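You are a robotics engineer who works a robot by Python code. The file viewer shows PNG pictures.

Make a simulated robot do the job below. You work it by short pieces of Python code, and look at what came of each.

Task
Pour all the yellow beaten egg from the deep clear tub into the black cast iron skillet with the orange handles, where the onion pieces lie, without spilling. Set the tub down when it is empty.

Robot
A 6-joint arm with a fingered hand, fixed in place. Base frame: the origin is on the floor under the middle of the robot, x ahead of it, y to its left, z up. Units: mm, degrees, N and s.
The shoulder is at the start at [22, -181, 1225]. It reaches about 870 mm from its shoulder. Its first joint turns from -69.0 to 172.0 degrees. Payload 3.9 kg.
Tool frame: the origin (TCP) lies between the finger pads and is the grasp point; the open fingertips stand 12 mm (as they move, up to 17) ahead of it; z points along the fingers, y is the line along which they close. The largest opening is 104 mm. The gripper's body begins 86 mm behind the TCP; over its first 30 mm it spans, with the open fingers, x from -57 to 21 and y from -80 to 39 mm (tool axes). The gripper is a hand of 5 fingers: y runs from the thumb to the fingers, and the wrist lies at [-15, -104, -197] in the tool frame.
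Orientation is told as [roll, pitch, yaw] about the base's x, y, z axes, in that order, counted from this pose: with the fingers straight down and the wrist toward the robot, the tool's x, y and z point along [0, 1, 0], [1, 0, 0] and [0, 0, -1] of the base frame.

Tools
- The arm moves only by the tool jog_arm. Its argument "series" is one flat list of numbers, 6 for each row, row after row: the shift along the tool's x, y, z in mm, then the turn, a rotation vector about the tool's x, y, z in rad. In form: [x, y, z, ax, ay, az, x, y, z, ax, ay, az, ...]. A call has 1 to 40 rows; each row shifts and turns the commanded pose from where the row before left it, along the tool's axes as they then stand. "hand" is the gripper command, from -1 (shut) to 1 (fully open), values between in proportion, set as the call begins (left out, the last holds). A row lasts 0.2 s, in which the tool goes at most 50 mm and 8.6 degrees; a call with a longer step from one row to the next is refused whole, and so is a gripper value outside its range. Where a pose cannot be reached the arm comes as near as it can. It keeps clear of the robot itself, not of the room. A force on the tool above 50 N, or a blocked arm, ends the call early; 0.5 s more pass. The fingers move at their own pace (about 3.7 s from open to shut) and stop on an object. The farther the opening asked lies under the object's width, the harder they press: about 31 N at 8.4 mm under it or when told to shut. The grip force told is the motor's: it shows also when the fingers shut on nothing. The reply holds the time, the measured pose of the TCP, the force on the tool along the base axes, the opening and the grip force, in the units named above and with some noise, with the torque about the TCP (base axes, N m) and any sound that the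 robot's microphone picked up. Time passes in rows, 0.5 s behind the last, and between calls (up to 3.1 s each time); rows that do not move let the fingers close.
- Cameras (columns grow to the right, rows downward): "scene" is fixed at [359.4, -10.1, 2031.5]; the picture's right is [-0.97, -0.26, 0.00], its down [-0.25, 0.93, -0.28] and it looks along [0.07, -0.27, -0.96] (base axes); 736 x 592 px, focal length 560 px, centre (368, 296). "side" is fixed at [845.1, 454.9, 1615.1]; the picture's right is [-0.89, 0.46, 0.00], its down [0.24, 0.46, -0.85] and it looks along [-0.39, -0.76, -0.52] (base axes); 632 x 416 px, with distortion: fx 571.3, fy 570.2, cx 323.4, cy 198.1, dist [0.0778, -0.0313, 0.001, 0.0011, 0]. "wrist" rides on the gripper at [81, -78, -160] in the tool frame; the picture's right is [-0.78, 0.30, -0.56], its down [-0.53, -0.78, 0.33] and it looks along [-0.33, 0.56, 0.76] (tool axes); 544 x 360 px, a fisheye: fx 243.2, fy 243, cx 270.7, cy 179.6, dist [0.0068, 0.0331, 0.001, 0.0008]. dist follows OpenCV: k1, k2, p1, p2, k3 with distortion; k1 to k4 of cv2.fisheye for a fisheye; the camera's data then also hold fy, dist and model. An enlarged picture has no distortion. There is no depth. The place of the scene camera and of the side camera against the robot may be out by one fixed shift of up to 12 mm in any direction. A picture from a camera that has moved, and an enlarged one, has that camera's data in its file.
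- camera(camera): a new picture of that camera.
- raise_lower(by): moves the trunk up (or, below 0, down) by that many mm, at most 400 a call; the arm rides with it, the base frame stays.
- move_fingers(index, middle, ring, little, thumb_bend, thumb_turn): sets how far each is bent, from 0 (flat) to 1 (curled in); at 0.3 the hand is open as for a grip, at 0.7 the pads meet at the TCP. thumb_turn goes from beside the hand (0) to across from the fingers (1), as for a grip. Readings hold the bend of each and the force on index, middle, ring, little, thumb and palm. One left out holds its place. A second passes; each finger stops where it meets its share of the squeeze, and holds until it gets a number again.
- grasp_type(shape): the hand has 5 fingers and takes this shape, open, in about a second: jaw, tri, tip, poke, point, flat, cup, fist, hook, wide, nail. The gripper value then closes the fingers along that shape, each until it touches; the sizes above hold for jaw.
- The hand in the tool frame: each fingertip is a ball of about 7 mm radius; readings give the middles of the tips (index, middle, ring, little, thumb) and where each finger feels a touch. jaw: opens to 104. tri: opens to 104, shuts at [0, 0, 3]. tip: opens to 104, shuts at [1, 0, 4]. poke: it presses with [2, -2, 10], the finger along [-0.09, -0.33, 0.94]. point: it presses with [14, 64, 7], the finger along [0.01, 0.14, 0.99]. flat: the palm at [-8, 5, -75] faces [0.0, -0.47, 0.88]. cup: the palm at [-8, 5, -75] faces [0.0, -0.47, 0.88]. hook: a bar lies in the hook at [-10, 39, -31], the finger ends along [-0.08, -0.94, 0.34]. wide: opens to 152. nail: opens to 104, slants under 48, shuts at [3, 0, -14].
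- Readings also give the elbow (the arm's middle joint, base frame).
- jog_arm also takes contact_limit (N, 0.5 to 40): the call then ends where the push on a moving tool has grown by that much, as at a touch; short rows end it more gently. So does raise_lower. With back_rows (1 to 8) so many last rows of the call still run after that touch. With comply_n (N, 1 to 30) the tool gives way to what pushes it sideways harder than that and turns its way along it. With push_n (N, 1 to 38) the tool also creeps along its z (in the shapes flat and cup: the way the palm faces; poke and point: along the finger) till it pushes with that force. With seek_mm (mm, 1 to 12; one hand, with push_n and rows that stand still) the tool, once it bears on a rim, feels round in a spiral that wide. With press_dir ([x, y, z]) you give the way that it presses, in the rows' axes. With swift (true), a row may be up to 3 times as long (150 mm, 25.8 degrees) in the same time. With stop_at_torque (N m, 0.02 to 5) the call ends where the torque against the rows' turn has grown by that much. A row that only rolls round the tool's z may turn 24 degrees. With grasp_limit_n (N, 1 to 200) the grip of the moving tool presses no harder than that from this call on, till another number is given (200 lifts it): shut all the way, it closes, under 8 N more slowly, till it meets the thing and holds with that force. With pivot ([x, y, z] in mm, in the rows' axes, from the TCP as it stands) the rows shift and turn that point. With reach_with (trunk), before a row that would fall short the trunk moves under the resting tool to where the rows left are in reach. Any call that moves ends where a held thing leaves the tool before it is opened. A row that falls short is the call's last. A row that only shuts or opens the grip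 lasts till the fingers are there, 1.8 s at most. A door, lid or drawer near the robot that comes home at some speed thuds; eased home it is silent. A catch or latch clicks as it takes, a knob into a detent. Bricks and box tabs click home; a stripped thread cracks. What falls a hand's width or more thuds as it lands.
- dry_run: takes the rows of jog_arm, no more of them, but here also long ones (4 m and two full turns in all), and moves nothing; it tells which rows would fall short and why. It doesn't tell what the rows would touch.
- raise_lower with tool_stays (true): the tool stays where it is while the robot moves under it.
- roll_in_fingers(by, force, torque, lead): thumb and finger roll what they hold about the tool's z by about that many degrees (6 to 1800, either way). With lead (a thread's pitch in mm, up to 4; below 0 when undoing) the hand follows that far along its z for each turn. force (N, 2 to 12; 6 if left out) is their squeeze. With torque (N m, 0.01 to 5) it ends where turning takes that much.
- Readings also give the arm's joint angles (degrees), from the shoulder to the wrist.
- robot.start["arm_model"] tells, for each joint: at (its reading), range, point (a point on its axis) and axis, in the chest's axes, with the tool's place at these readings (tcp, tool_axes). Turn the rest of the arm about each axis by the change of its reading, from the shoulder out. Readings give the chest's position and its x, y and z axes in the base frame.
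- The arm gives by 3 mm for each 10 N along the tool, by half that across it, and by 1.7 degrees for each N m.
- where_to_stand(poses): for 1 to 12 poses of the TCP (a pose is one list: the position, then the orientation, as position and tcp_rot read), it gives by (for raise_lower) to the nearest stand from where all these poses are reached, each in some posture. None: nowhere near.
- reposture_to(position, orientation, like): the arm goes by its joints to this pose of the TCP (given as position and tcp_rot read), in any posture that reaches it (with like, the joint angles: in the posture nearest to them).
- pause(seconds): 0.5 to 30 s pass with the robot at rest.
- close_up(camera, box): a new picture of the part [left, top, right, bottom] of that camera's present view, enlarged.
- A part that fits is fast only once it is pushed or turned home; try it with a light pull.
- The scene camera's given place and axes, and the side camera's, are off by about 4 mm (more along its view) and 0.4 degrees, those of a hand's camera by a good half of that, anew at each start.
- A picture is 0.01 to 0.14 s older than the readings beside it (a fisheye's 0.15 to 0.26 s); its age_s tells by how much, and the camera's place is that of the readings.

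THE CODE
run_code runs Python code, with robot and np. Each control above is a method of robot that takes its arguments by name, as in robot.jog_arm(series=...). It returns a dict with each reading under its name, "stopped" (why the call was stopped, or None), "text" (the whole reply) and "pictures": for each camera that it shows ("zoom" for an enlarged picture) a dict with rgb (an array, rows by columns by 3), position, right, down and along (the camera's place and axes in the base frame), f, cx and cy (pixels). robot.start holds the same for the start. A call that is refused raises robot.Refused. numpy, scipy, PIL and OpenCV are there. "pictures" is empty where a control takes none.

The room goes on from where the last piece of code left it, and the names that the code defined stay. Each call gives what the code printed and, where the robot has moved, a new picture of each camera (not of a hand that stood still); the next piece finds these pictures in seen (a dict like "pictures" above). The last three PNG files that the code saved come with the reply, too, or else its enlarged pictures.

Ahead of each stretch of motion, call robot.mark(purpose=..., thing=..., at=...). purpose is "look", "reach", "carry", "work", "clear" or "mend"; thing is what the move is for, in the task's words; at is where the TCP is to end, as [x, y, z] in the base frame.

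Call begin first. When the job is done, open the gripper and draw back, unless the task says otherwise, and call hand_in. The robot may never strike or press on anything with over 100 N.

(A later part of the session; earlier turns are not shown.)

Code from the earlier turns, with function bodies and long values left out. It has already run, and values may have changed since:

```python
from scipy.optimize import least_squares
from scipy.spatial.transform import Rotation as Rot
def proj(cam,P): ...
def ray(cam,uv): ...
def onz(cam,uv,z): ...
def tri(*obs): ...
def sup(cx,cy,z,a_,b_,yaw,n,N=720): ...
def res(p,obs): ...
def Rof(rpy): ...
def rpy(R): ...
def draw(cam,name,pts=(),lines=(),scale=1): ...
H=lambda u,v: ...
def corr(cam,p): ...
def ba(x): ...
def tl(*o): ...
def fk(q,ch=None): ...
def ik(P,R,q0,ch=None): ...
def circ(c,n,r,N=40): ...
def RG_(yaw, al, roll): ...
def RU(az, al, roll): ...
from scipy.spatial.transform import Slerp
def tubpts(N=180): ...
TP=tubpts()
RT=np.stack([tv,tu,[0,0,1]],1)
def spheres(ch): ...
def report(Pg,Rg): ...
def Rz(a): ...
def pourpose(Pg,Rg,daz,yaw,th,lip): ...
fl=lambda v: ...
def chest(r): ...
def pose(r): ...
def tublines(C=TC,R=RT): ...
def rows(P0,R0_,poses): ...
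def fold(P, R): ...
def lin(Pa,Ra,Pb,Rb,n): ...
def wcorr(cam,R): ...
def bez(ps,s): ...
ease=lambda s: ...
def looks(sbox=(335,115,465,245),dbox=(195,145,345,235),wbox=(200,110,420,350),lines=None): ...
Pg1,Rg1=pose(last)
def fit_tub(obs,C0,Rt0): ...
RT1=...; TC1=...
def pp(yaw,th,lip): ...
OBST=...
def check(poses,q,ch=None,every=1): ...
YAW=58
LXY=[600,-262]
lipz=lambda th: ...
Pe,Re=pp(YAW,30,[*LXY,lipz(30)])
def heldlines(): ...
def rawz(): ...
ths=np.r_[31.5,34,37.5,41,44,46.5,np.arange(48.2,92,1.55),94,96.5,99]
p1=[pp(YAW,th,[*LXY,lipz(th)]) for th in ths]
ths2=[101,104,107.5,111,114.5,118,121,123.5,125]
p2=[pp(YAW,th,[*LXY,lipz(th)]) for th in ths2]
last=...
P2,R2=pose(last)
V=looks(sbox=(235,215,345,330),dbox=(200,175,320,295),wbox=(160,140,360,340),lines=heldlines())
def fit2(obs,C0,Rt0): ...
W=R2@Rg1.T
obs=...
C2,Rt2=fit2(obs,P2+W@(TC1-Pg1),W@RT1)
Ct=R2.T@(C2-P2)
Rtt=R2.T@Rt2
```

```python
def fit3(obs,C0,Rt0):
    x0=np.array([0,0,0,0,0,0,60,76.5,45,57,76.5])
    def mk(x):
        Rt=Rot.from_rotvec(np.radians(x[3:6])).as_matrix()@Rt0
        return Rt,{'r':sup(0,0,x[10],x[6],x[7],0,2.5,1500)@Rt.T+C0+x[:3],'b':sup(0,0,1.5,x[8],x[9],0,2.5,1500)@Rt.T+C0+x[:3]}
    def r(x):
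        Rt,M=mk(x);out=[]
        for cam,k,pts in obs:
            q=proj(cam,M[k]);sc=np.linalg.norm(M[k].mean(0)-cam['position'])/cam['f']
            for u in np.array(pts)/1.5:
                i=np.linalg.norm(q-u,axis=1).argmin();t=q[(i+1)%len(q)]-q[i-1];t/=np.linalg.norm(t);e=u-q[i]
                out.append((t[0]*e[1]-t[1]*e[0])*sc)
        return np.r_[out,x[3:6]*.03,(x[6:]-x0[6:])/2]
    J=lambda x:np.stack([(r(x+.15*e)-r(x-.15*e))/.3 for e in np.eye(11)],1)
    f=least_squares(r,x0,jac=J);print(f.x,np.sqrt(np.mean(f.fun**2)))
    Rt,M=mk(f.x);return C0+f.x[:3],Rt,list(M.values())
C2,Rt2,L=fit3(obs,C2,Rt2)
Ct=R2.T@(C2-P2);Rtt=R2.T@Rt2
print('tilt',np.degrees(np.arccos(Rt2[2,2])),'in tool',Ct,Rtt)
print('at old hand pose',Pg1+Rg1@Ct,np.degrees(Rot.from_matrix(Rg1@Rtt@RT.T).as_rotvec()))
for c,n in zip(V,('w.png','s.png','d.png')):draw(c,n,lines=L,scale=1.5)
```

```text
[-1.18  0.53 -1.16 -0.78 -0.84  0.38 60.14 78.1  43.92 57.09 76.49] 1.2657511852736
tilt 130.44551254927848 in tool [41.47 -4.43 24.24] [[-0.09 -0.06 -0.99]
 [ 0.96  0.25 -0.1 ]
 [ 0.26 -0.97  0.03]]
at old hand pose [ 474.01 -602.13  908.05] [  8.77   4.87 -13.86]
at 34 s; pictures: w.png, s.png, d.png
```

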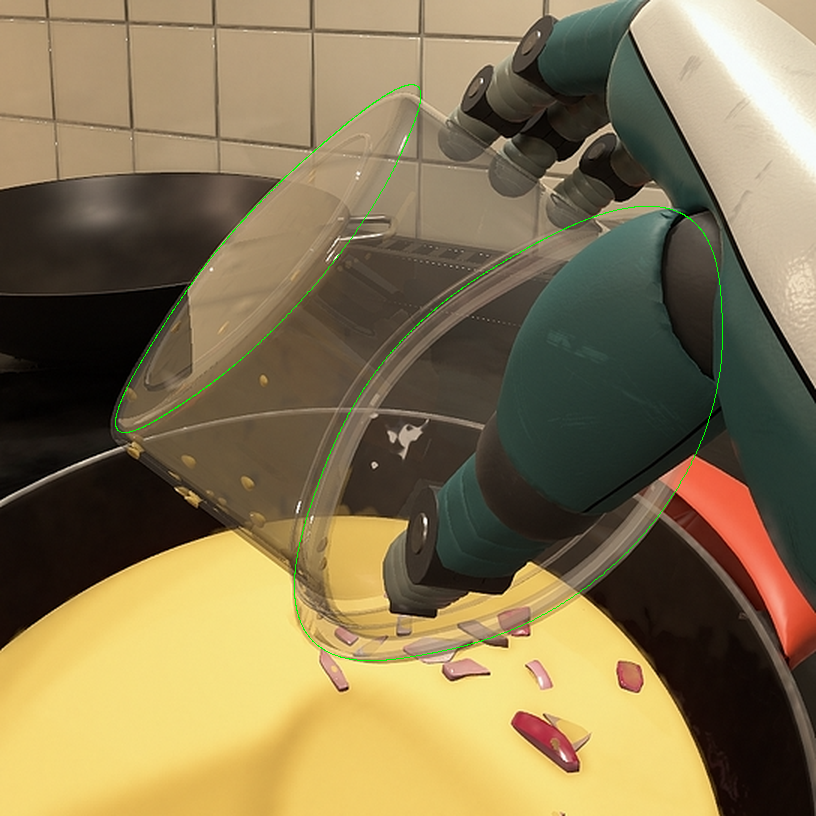

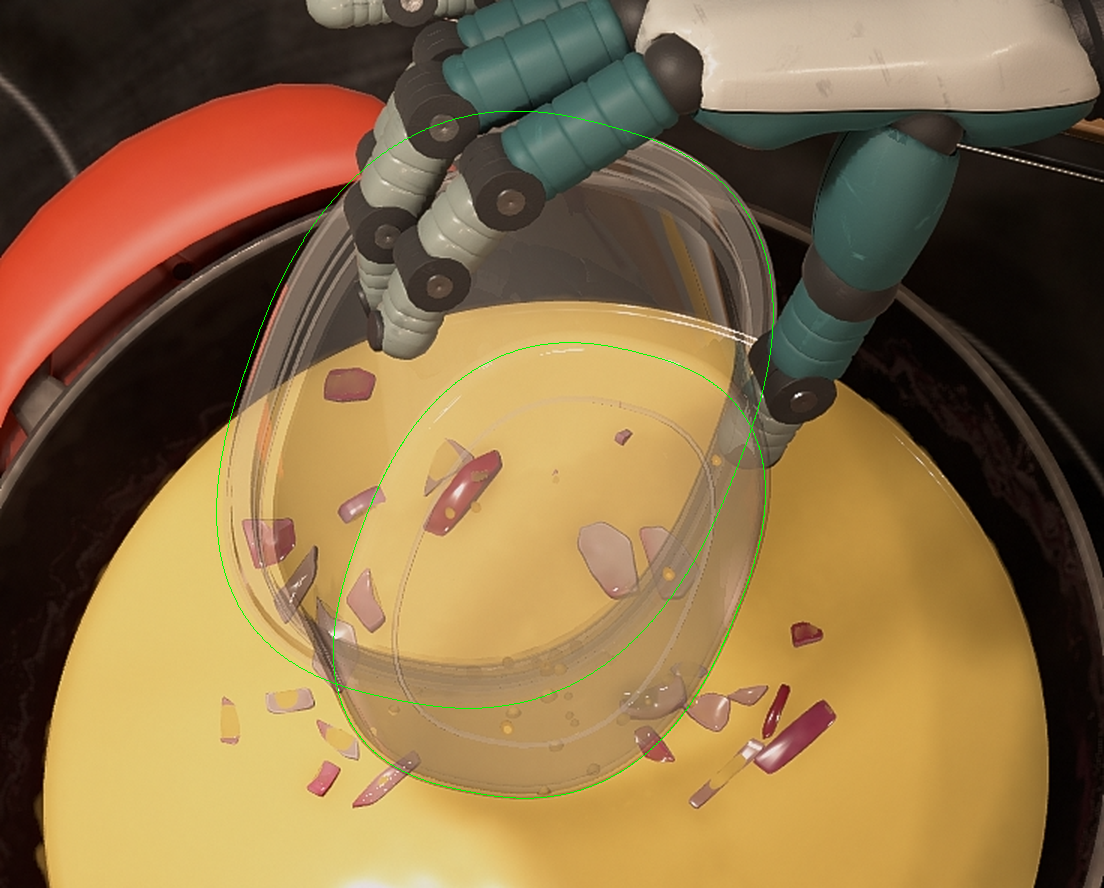

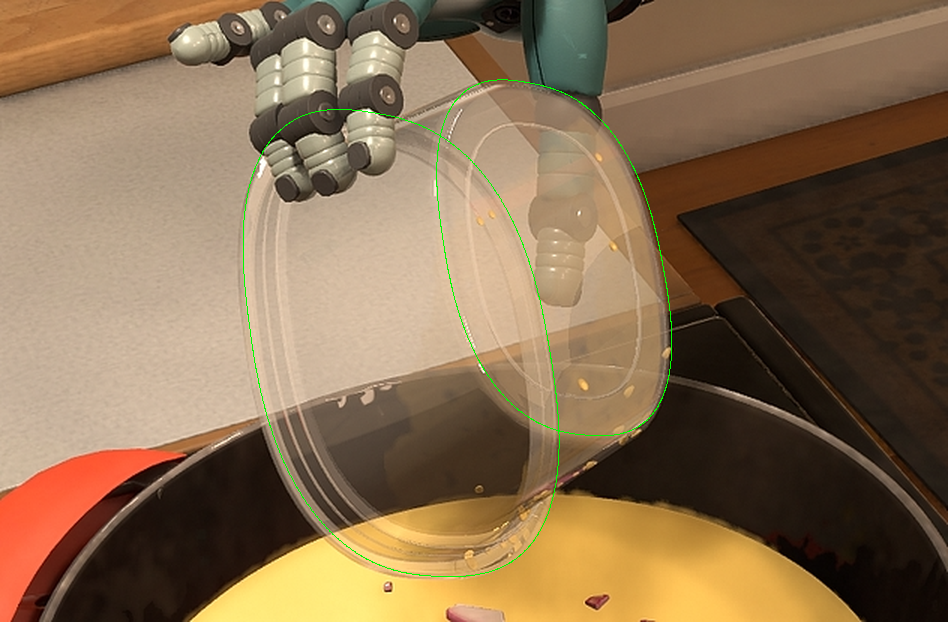

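```python
Rpl=Rz(-5)@RT@Rtt.T;Cpl=np.array([494,-600,917.]);Ppl=Cpl-Rpl@Ct
print(Ppl,rpy(Rpl),'cam',Ppl+Rpl@[80,-80,-172],'wrist',Ppl+Rpl@[-15,-104,-197])
TPt=TP@Rtt.T+Ct
thb=[123.5,120,115,109,102.5,96,89.5,83,76.5,70,63.5,57,51,45,40]
back1=[pp(YAW,th,[*LXY,lipz(th)+np.interp(th,[40,100,125],[16,12,0])]) for th in thb]
Pa_,Ra_=back1[-1];Pov=Ppl+[0,0,22]
sl=Slerp([0,1],Rot.from_matrix([Ra_,Rpl]))
u=np.linspace(0,1,24)[1:]
ss=0.85*ease(u)+0.15*(1-(1-u)**2)
back2=[(bez([Pa_,Pa_+[25,-130,0],Pov+[70,70,90],Pov+[5,5,85],Pov],s),sl(1-(1-t)**1.6).as_matrix()) for s,t in zip(ss,u)]
CH=chest(last)
q=check(back1+back2+[(Ppl,Rpl)],np.array(last['joint angles']),every=2)
ser=np.array(rows(*p2[-1],back1+back2)).reshape(-1,6)
print(np.linalg.norm(ser[:,:3],axis=1).round(),np.degrees(np.linalg.norm(ser[:,3:],axis=1)).round(1))
print(robot.dry_run(series=rows(*p2[-1],back1+back2+[(Ppl,Rpl)]))['text'])
```

```text
[ 491.64 -573.04  956.93] [-92.     5.88  23.47] cam [ 343.22 -453.11  879.64] wrist [ 318.9  -432.82  975.67]
0 [ 581. -283. 1107.] [ 22.  51.   0. 103. 104. -37.  -8.] 0.0 tub low 1004 tub-pan 98 hand-pan 116 fold 102
2 [ 574. -269. 1112.] [ 22.  51.   0. 108.  96. -37.  -8.] 0.0 tub low 1005 tub-pan 105 hand-pan 119 fold 91
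4 [ 564. -249. 1114.] [ 21.  49.   0. 115.  83. -39.  -8.] 0.0 tub low 1006 tub-pan 104 hand-pan 120 fold 80
6 [ 555. -230. 1109.] [ 20.  45.   0. 121.  71. -44. -11.] 0.0 tub low 1004 tub-pan 89 hand-pan 115 fold 74
8 [ 546. -212. 1101.] [ 19.  38.   0. 127.  60. -51. -18.] 0.0 tub low 1004 tub-pan 80 hand-pan 109 fold 73
10 [ 539. -198. 1096.] [ 19.  30.   0. 131.  51. -59. -29.] 0.0 tub low 1005 tub-pan 79 hand-pan 107 fold 76
12 [ 534. -188. 1089.] [ 19.  21.   0. 134.  42. -67. -42.] 0.0 tub low 998 tub-pan 79 hand-pan 106 fold 81
14 [ 532. -182. 1084.] [ 18.  13.   0. 136.  35. -72. -56.] 0.0 tub low 996 tub-pan 78 hand-pan 106 fold 87
16 [ 536. -206. 1084.] [ 19.   8.   0. 136.  24. -75. -61.] 0.0 tub low 999 tub-pan 86 hand-pan 109 fold 89
18 [ 541. -246. 1083.] [ 19.  10.   0. 134.  18. -73. -62.] 0.0 tub low 1002 tub-pan 85 hand-pan 103 fold 81
20 [ 546. -302. 1081.] [ 16.  19.   0. 131.  15. -66. -59.] 0.0 tub low 1004 tub-pan 45 hand-pan 92 fold 66
22 [ 547. -366. 1077.] [ 12.  32.   0. 127.  12. -57. -51.] 0.0 tub low 1006 tub-pan 37 hand-pan 95 fold 46
24 [ 542. -430. 1071.] [  5.  45.   0. 121.   6. -47. -39.] 0.0 tub low 1005 tub-pan 59 hand-pan 84 fold 27
26 [ 532. -485. 1061.] [ -2.  55.   0. 114.  -5. -38. -22.] 0.0 tub low 1001 tub-pan 80 hand-pan 88 fold 14
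28 [ 519. -526. 1048.] [-10.  63.   0. 108. -21. -33.  -2.] 0.0 tub low 993 tub-pan 112 hand-pan 97 fold 8
30 [ 506. -553. 1031.] [-13.  63.   0. 103. -32. -33.   8.] 0.0 tub low 981 tub-pan 137 hand-pan 105 fold 10
32 [ 498. -566. 1011.] [-12.  58.   0.  99. -40. -33.   8.] 0.0 tub low 965 tub-pan 152 hand-pan 109 fold 21
34 [ 493. -572.  992.] [-10.  53.   0.  95. -47. -32.   8.] 0.0 tub low 950 tub-pan 152 hand-pan 111 fold 37
36 [ 492. -573.  981.] [ -8.  50.   0.  93. -52. -32.   8.] 0.0 tub low 940 tub-pan 150 hand-pan 109 fold 50
38 [ 492. -573.  957.] [ -7.  46.   0.  88. -59. -30.  13.] 0.0 tub low 917 tub-pan 144 hand-pan 109 fold 69
[ 3.  7.  9. 11. 12. 11. 11. 11. 10.  9.  8.  7.  6.  5.  3.  9. 14. 19. 23. 26. 29. 32. 33. 33. 32. 30. 27. 24. 21. 18. 16. 14. 12. 11.  9.  7.  5.
  2.] [1.5 3.5 5.  6.  6.5 6.5 6.5 6.5 6.5 6.5 6.5 6.5 6.  6.  5.  4.7 4.6 4.5 4.3 4.2 4.1 3.9 3.8 3.6 3.5 3.3 3.2 3.  2.8 2.6 2.4 2.2 2.  1.8 1.5 1.3 0.9
 0.5]
every row is in reach
fingertips at the last pose, as now bent (base frame): [[533.0, -561.0, 944.0], [533.0, -559.0, 962.0], [532.0, -554.0, 981.0], [551.0, -505.0, 992.0], [439.0, -596.0, 978.0]]
at 34 s; pictures: scene, wrist, side
```

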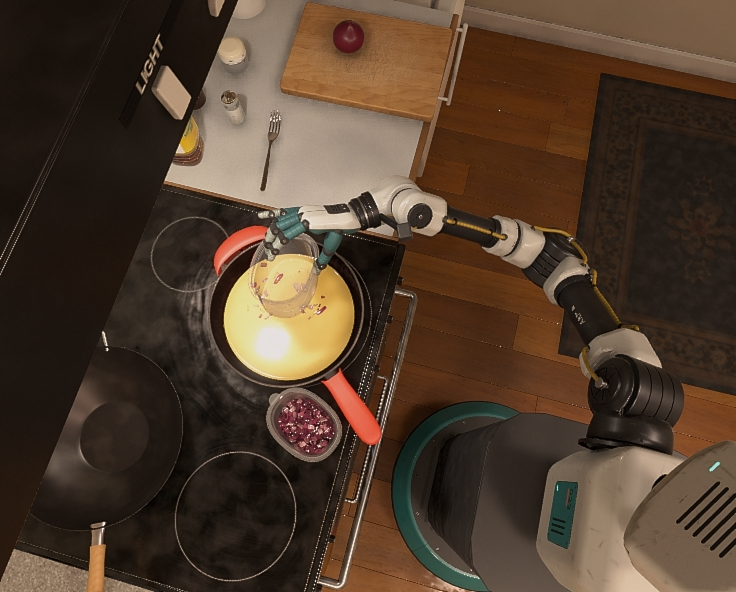

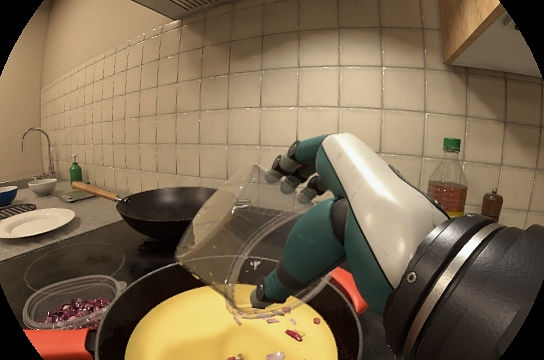

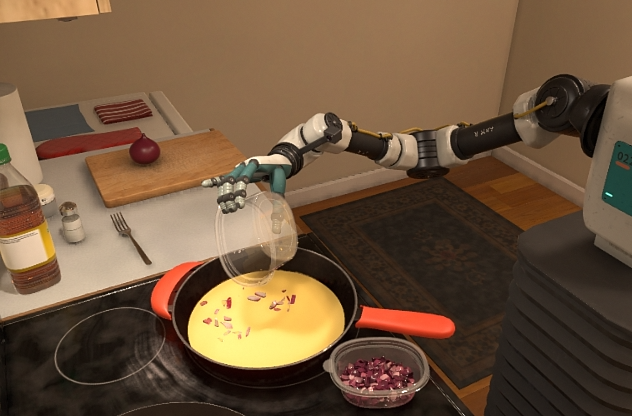

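```python
Rpl=Rz(-8)@RT@Rtt.T;Cpl=np.array([495,-600,917.]);Ppl=Cpl-Rpl@Ct;Pov=Ppl+[0,0,18]
sl=Slerp([0,1],Rot.from_matrix([Ra_,Rpl]))
back2=[(bez([Pa_,Pa_+[25,-130,0],Pov+[75,70,98],Pov+[10,8,78],Pov],s),sl(1-(1-t)**1.8).as_matrix()) for s,t in zip(ss,u)]
fm=min(fold(P,R)+14 for P,R in back2)
cams=np.array([P+R@[80,-80,-172] for P,R in back2+[(Ppl,Rpl)]])
cc=np.hypot(np.maximum(408-cams[:,0],0),np.maximum(cams[:,2]-922,0)).min()
tpn=min(np.linalg.norm((TPt[::7]@R.T+P)[:,None]-OBST,axis=2).min() for P,R in back2)
print(fm,cc,tpn,cams[-1])
assert fm>12 and cc>48 and tpn>28
robot.mark(purpose='carry',thing='empty deep clear tub',at=fl(Ppl))
last=robot.jog_arm(series=rows(*p2[-1],back1+back2));print(last['text']);print(Pov,rpy(Rpl))
def heldlines():
    P,R=pose(last)
    return tublines(P+R@Ct,R@Rtt)[::2]
V=looks(sbox=(325,105,455,235),dbox=(190,140,330,235),wbox=(160,130,370,340),lines=heldlines())
```

```text
28.194455730448425 55.883479788950694 33.481969100376325 [ 352.12 -445.42  879.64]
clock: 41.9
position: [493.3, -573.5, 973.8]
tcp_rot: [-91.9, 5.6, 21.1]
contact_force: [-0.4, 0.3, -1.1]
moment: [-0.02, 0.03, 0.03]
finger_gap: 90.3
grip_force: 11.5
shape: fingers
bend: [0.42, 0.42, 0.44, 0.0, 0.34, 1.0]
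finger forces: [3.0, 4.1, 5.3, 0.0, 11.7, 0.1]
fingertips: [[7.0, 44.1, 4.1], [-11.3, 42.9, 2.5], [-29.9, 42.4, 0.4], [-45.8, 78.3, -37.8], [-16.5, -58.9, -0.6]]
touch: [[6.7, 39.2, 3.5], [-11.1, 38.6, 4.3], [-28.9, 38.9, -0.8], -, [-17.2, -53.3, 0.7]]
joint angles: [-5.0, 44.8, 0.0, 91.8, -51.6, -33.5, 2.9]
elbow: [18.4, -417.2, 987.8]
joints allow a turn about the tool's z of: [0.0, 0.0]
trunk travel left (down, up): [-330.0, 127.0]
chest position: [-18.1, -5.4, 1225.2]
chest axes: [[0.999, 0.0002, -0.0447], [0.0, 1.0, 0.0038], [0.0447, -0.0038, 0.999]]
[ 494.05 -572.95  974.93] [-92.     5.88  20.47]
at 42 s; pictures: scene, wrist, side, w.png, s.png, d.png
```

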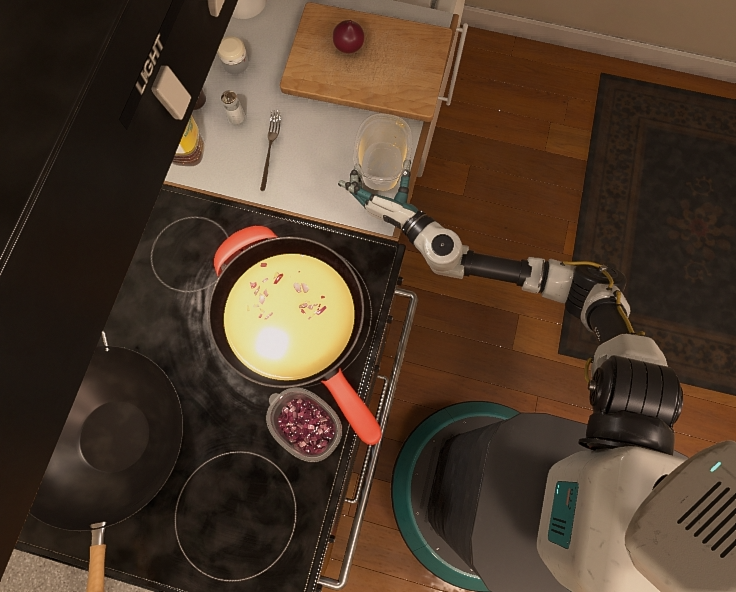

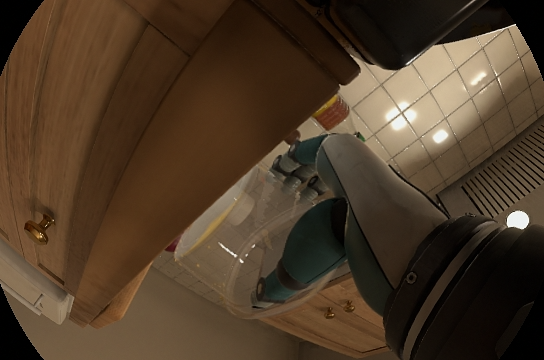

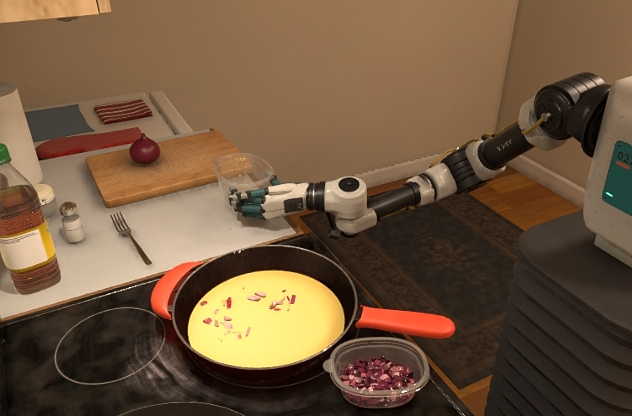

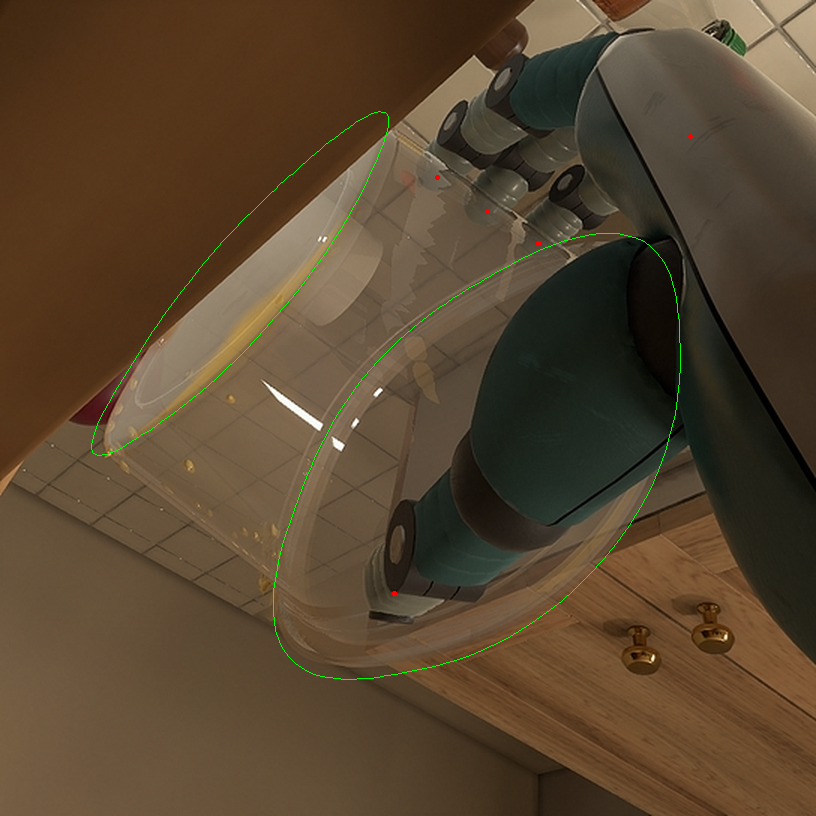

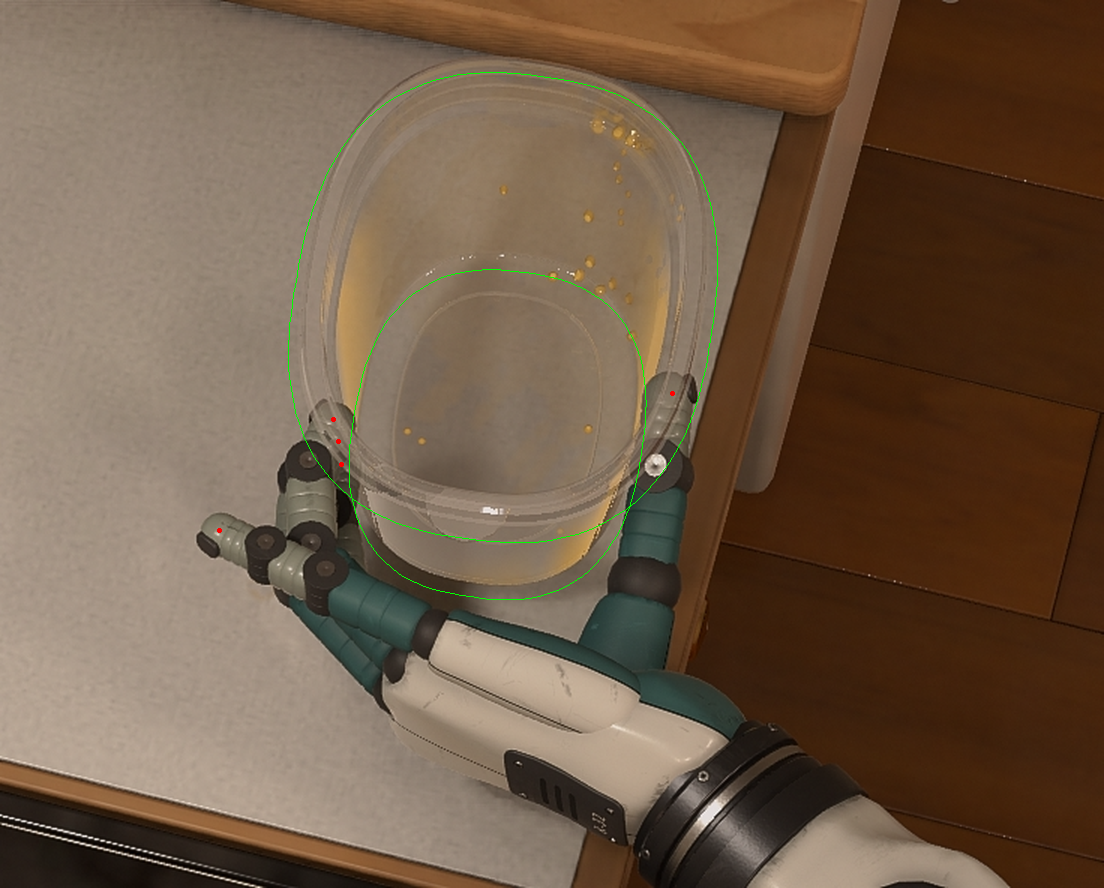

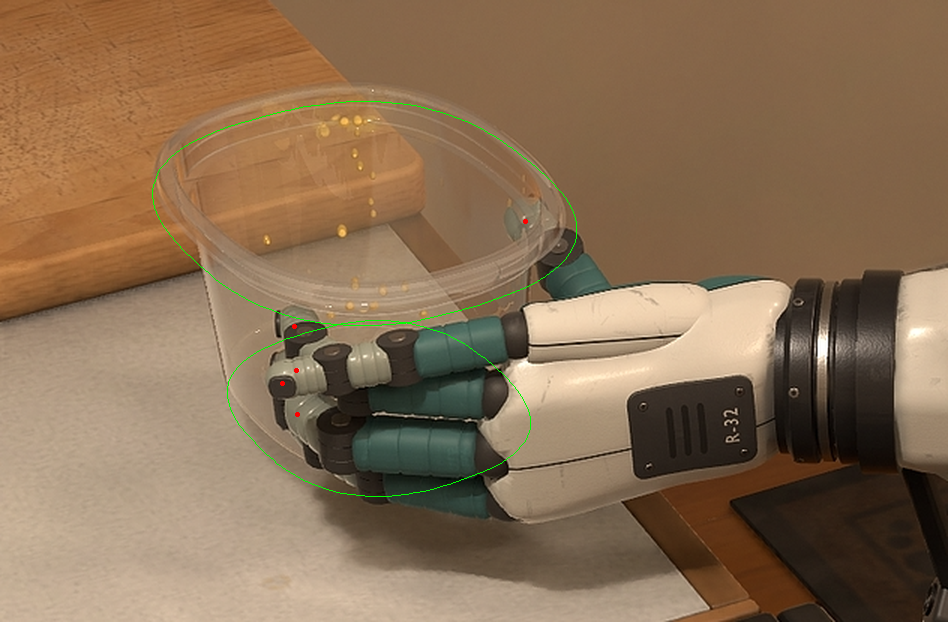

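```python
dzs=np.cumsum([4,4,4,3,2,1.5,1.5,1.5,1.5,1.5])
poses=[(Pov-[0,0,z],Rpl) for z in dzs]
last=robot.jog_arm(series=rows(Pov,Rpl,poses),contact_limit=2.0);print(last['text'])
V=looks(sbox=(325,105,455,235),dbox=(190,140,330,235),wbox=(160,130,370,340),lines=tublines(Cpl,Rz(-8)@RT)[::2])
```

```text
clock: 44.5
position: [494.3, -573.8, 951.4]
tcp_rot: [-91.9, 5.6, 21.1]
contact_force: [0.3, -0.9, 0.1]
moment: [0.0, 0.01, -0.02]
finger_gap: 90.3
grip_force: 12.2
shape: fingers
bend: [0.42, 0.42, 0.43, 0.0, 0.34, 1.0]
finger forces: [2.6, 4.3, 5.7, 0.0, 11.9, 0.1]
fingertips: [[7.0, 44.1, 4.1], [-11.3, 42.9, 2.5], [-29.9, 42.4, 0.4], [-45.8, 78.3, -37.8], [-18.7, -57.6, -0.6]]
touch: [[6.7, 38.7, 3.9], [-11.6, 38.1, 4.5], [-30.3, 38.3, -0.3], -, [-17.3, -54.3, 0.1]]
joint angles: [-4.7, 42.9, 0.0, 88.0, -58.1, -31.2, 8.3]
elbow: [21.3, -403.7, 979.0]
joints allow a turn about the tool's z of: [0.0, 0.0]
trunk travel left (down, up): [-330.0, 128.0]
chest position: [-18.3, -5.2, 1225.1]
chest axes: [[0.999, 0.0002, -0.0445], [0.0, 1.0, 0.0036], [0.0445, -0.0036, 0.999]]
stopped in row 10: the force on the tool changed by as much as was asked; the commanded pose now lies on the row's line, as far along as the tool got
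at 45 s; pictures: scene, wrist, side, w.png, s.png, d.png
```

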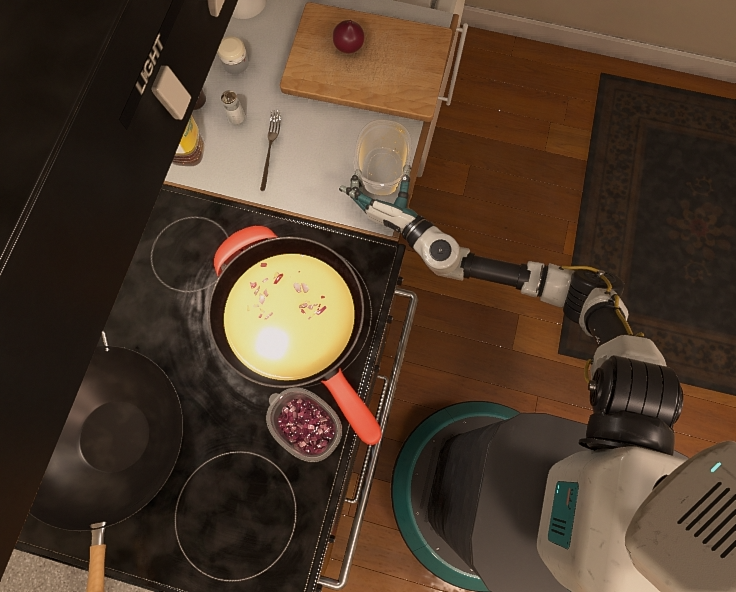

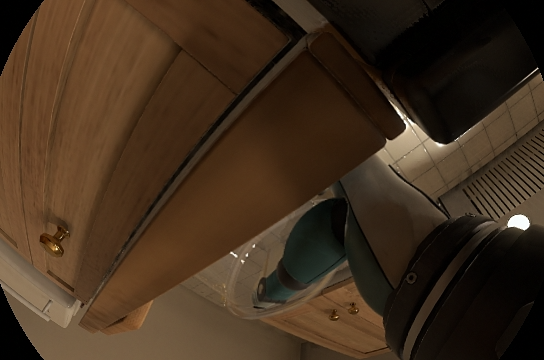

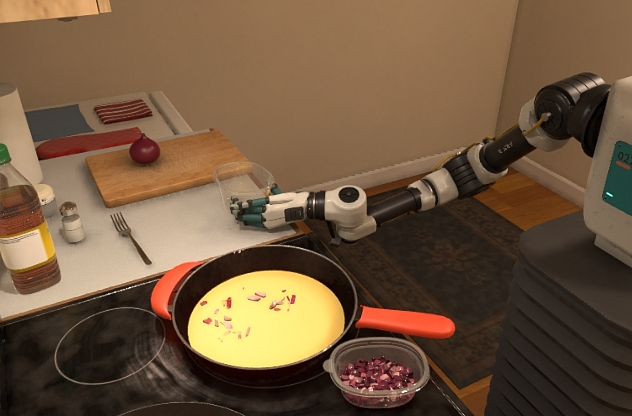

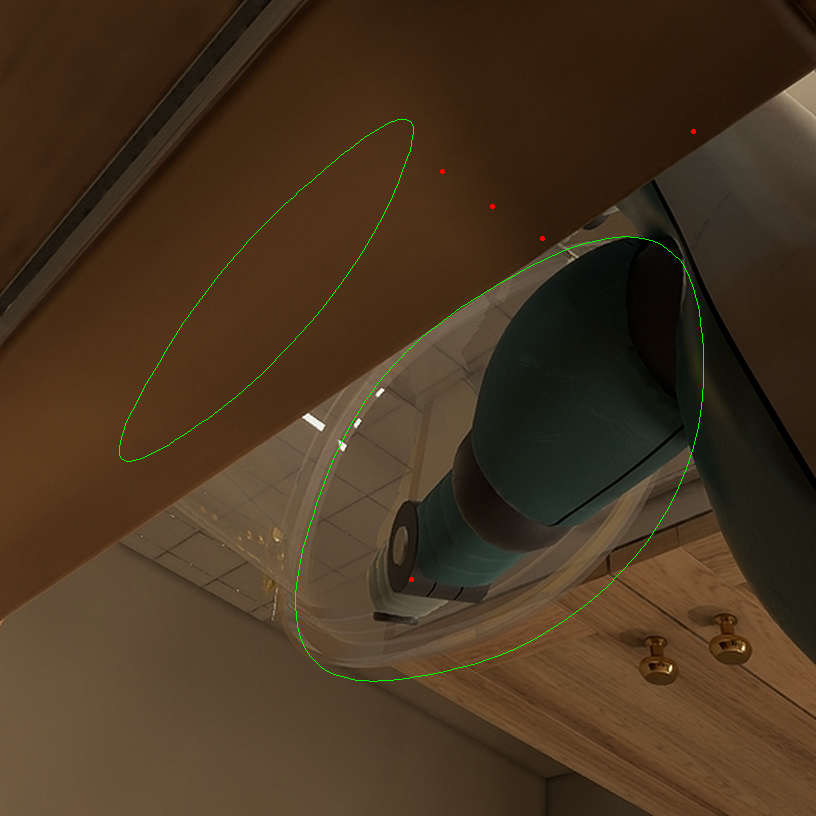

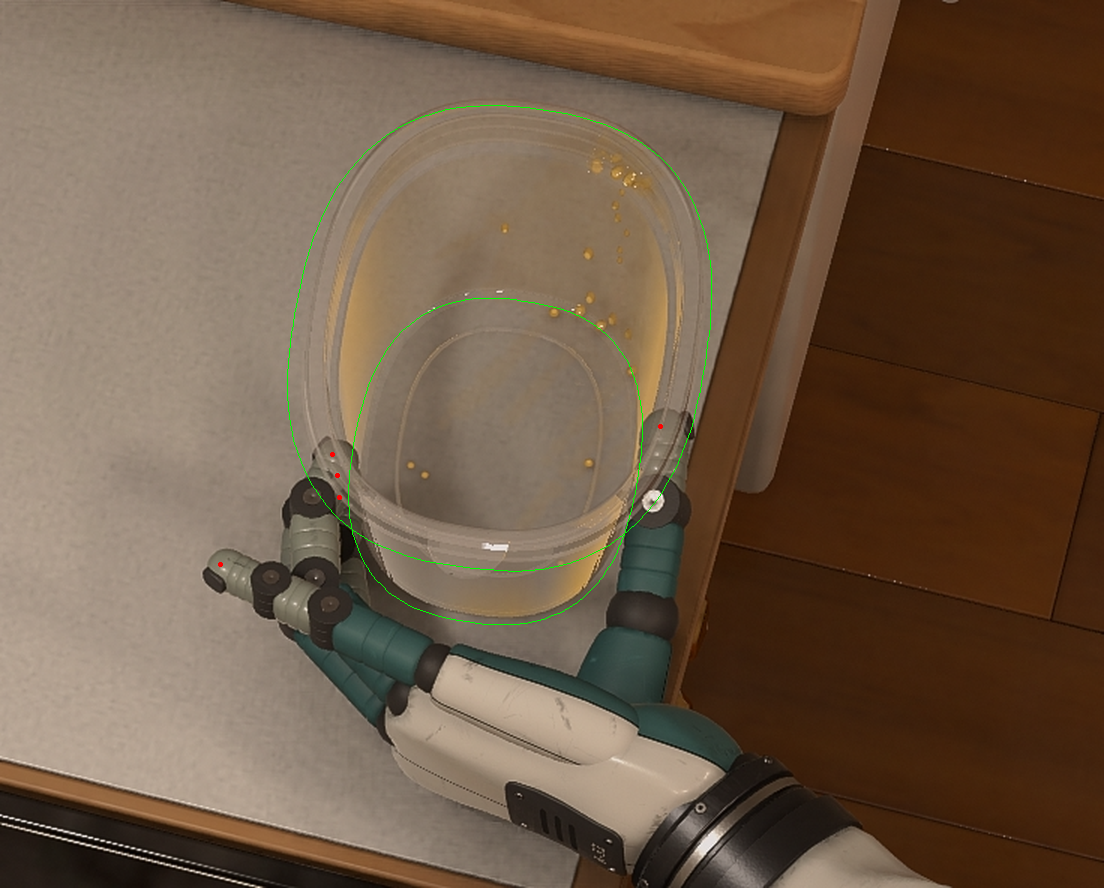

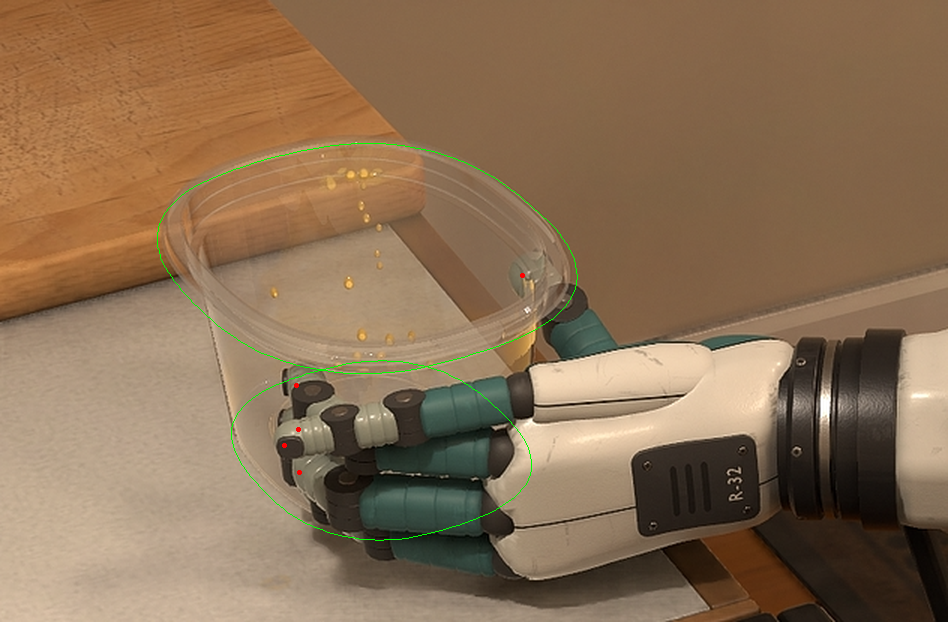

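```python
Pc,Rc=pose(last);z2=Rc[:,2]*[1,1,0];z2/=np.linalg.norm(z2)
Pend=Pc-80*z2+[0,0,125];Rend=RU(-72,15,6)
sl=Slerp([0,1],Rot.from_matrix([Rc,Rend]))
out=[(bez([Pc,Pc-55*z2+[0,0,15],Pend],s),sl(s**1.5).as_matrix()) for s in ease(np.linspace(0,1,11)[1:])]
print([round(fold(P,R)+14) for P,R in out]);print(np.array([P+R@[80,-80,-172] for P,R in out]).round())
robot.mark(purpose='clear',thing='deep clear tub',at=fl(Pend))
last=robot.grasp_type(shape='wide');print(last['text'])
if max(last['finger forces'])<0.5 and last['finger_gap']>130:
    last=robot.jog_arm(series=rows(Pc,Rc,out));print(last['text'])
V=looks(sbox=(230,100,450,280),dbox=(140,140,360,290),wbox=(100,60,330,300),lines=[])
```

```text
[81, 77, 70, 60, 48, 36, 25, 18, 15, 14]
[[ 350. -445.  875.]
 [ 347. -436.  880.]
 [ 343. -423.  890.]
 [ 339. -408.  907.]
 [ 335. -392.  931.]
 [ 332. -378.  960.]
 [ 330. -365.  992.]
 [ 329. -355. 1022.]
 [ 329. -349. 1044.]
 [ 329. -347. 1052.]]
clock: 45.4
position: [494.3, -573.8, 951.2]
tcp_rot: [-91.9, 5.6, 21.1]
contact_force: [0.5, 0.4, -0.2]
moment: [-0.02, -0.01, 0.0]
finger_gap: 115.0
grip_force: 0.1
shape: wide
bend: [0.24, 0.25, 0.24, 0.0, 0.07, 0.98]
finger forces: [0.0, 0.0, 0.1, 0.0, 0.0, 0.1]
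fingertips: [[6.9, 70.6, -3.5], [-11.1, 68.5, -2.8], [-28.8, 68.3, -6.1], [-45.8, 78.3, -37.8], [-9.8, -74.7, -7.5]]
joint angles: [-4.7, 42.8, 0.0, 88.0, -58.1, -31.2, 8.3]
elbow: [21.3, -403.7, 979.0]
trunk travel left (down, up): [-330.0, 128.0]
chest position: [-18.2, -5.4, 1225.2]
chest axes: [[0.999, 0.0002, -0.0446], [0.0, 1.0, 0.0037], [0.0446, -0.0037, 0.999]]
at 46 s; pictures: scene, wrist, side, w.png, s.png, d.png
```

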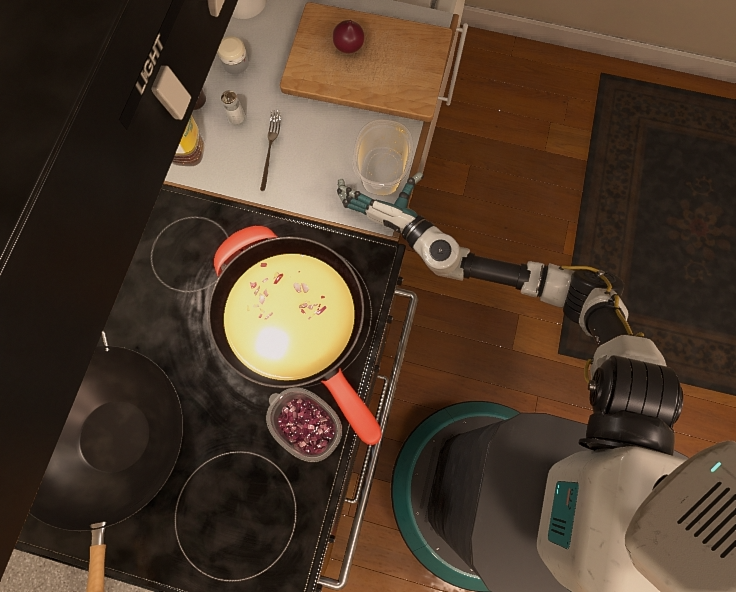

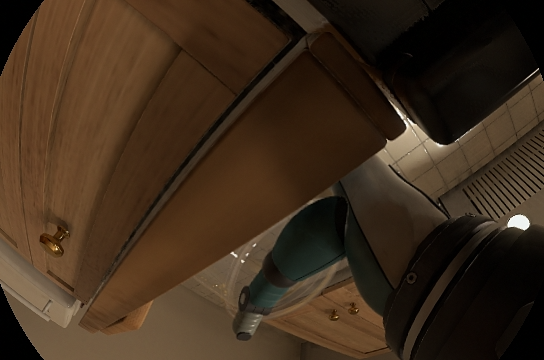

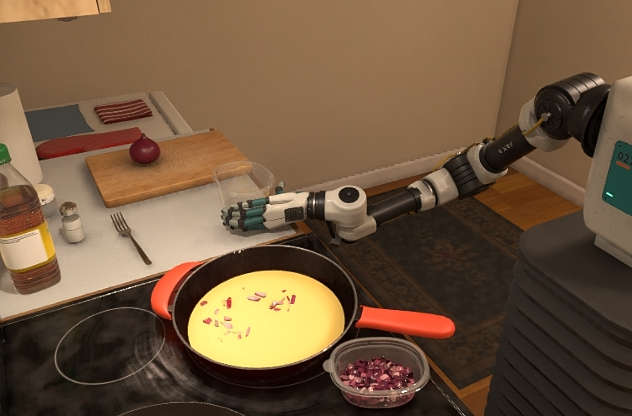

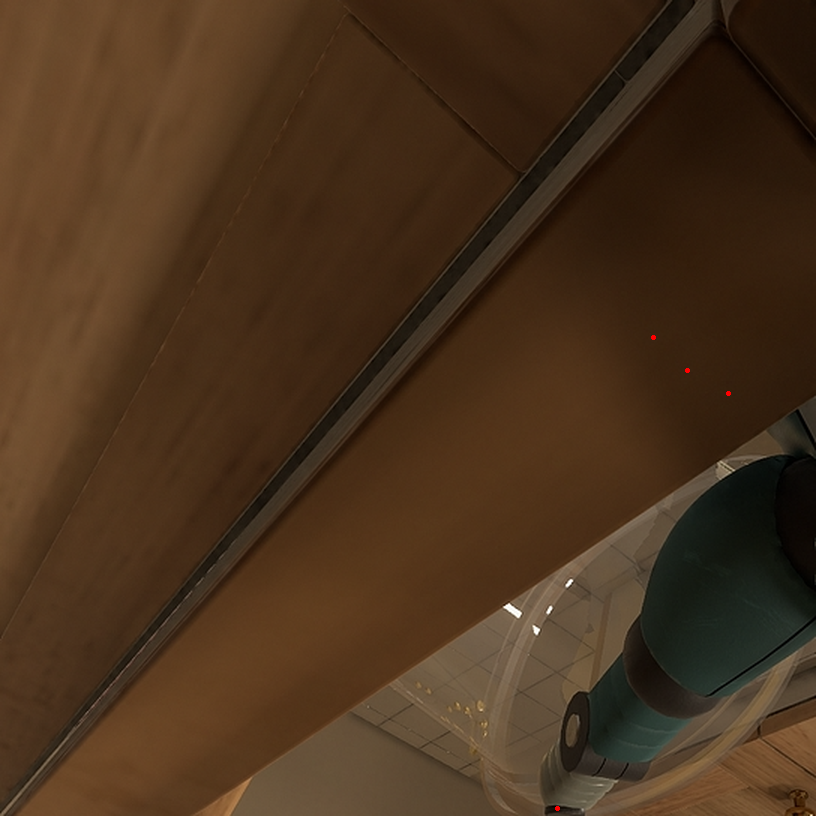

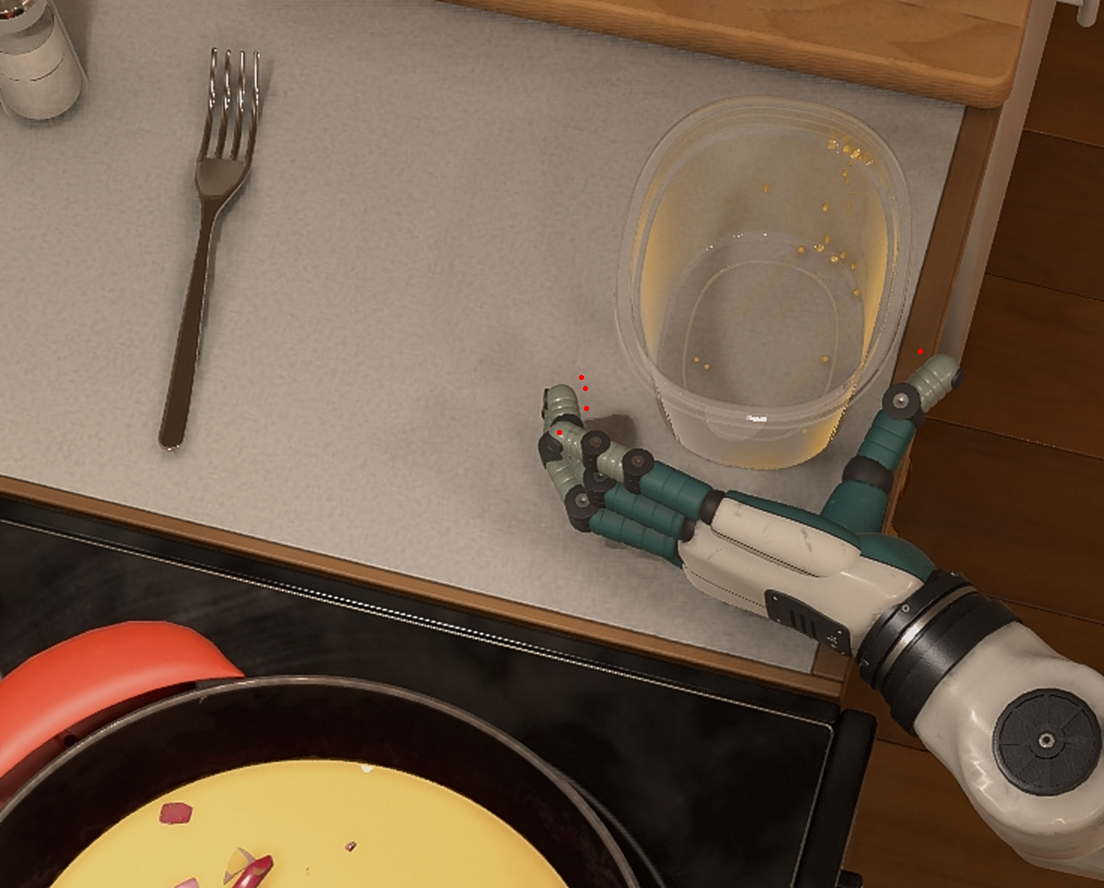

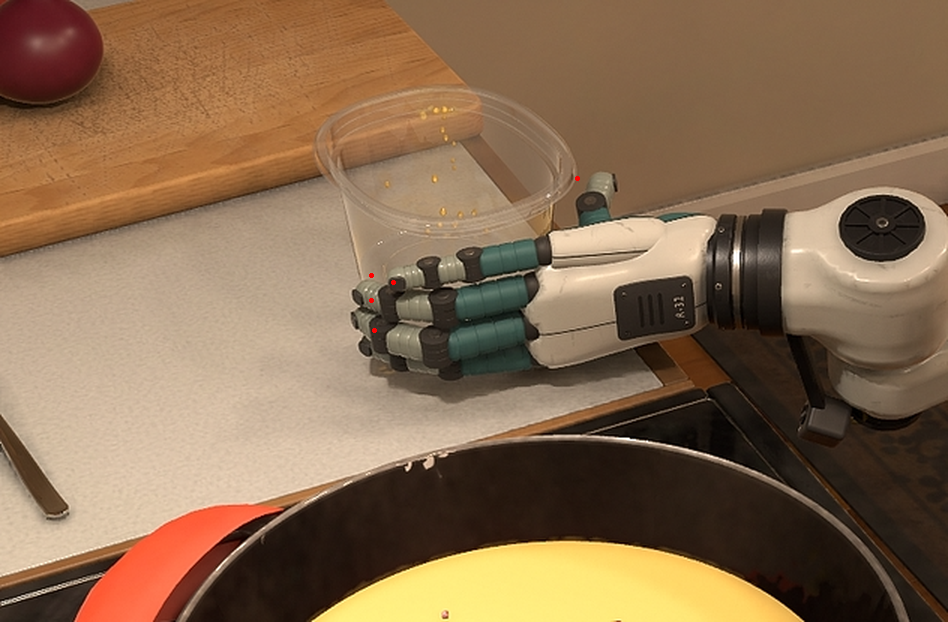

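```python
out=[(bez([Pc,Pc-52*z2+[-4,0,22],Pend],s),sl(s**1.5).as_matrix()) for s in ease(np.linspace(0,1,11)[1:])]
robot.mark(purpose='clear',thing='deep clear tub',at=fl(Pend))
last=robot.jog_arm(series=rows(Pc,Rc,out));print(last['text'])
V=looks(sbox=(150,100,450,470),dbox=(120,140,400,390),wbox=(80,30,300,280),lines=[])
```

```text
clock: 48.9
position: [465.8, -499.9, 1076.6]
tcp_rot: [-75.1, 6.3, 17.6]
contact_force: [0.0, 0.1, -0.5]
moment: [-0.03, 0.02, 0.01]
finger_gap: 151.5
grip_force: 0.1
shape: wide
bend: [0.14, 0.16, 0.13, 0.0, 0.0, 1.0]
finger forces: [0.0, 0.0, 0.0, 0.0, 0.0, 0.0]
fingertips: [[5.7, 81.5, -14.7], [-11.2, 82.9, -12.7], [-28.0, 83.8, -16.4], [-45.8, 78.3, -37.8], [-0.7, -84.4, -14.1]]
joint angles: [5.4, 43.7, 0.0, 124.0, -11.8, -72.8, -30.9]
elbow: [65.1, -410.6, 985.9]
joints allow a turn about the tool's z of: [200.0, -60.0]
trunk travel left (down, up): [-330.0, 128.0]
chest position: [-18.0, -5.0, 1225.2]
chest axes: [[0.999, 0.0002, -0.0448], [0.0, 1.0, 0.0034], [0.0448, -0.0034, 0.999]]
at 49 s; pictures: scene, wrist, side, w.png, s.png, d.png
```

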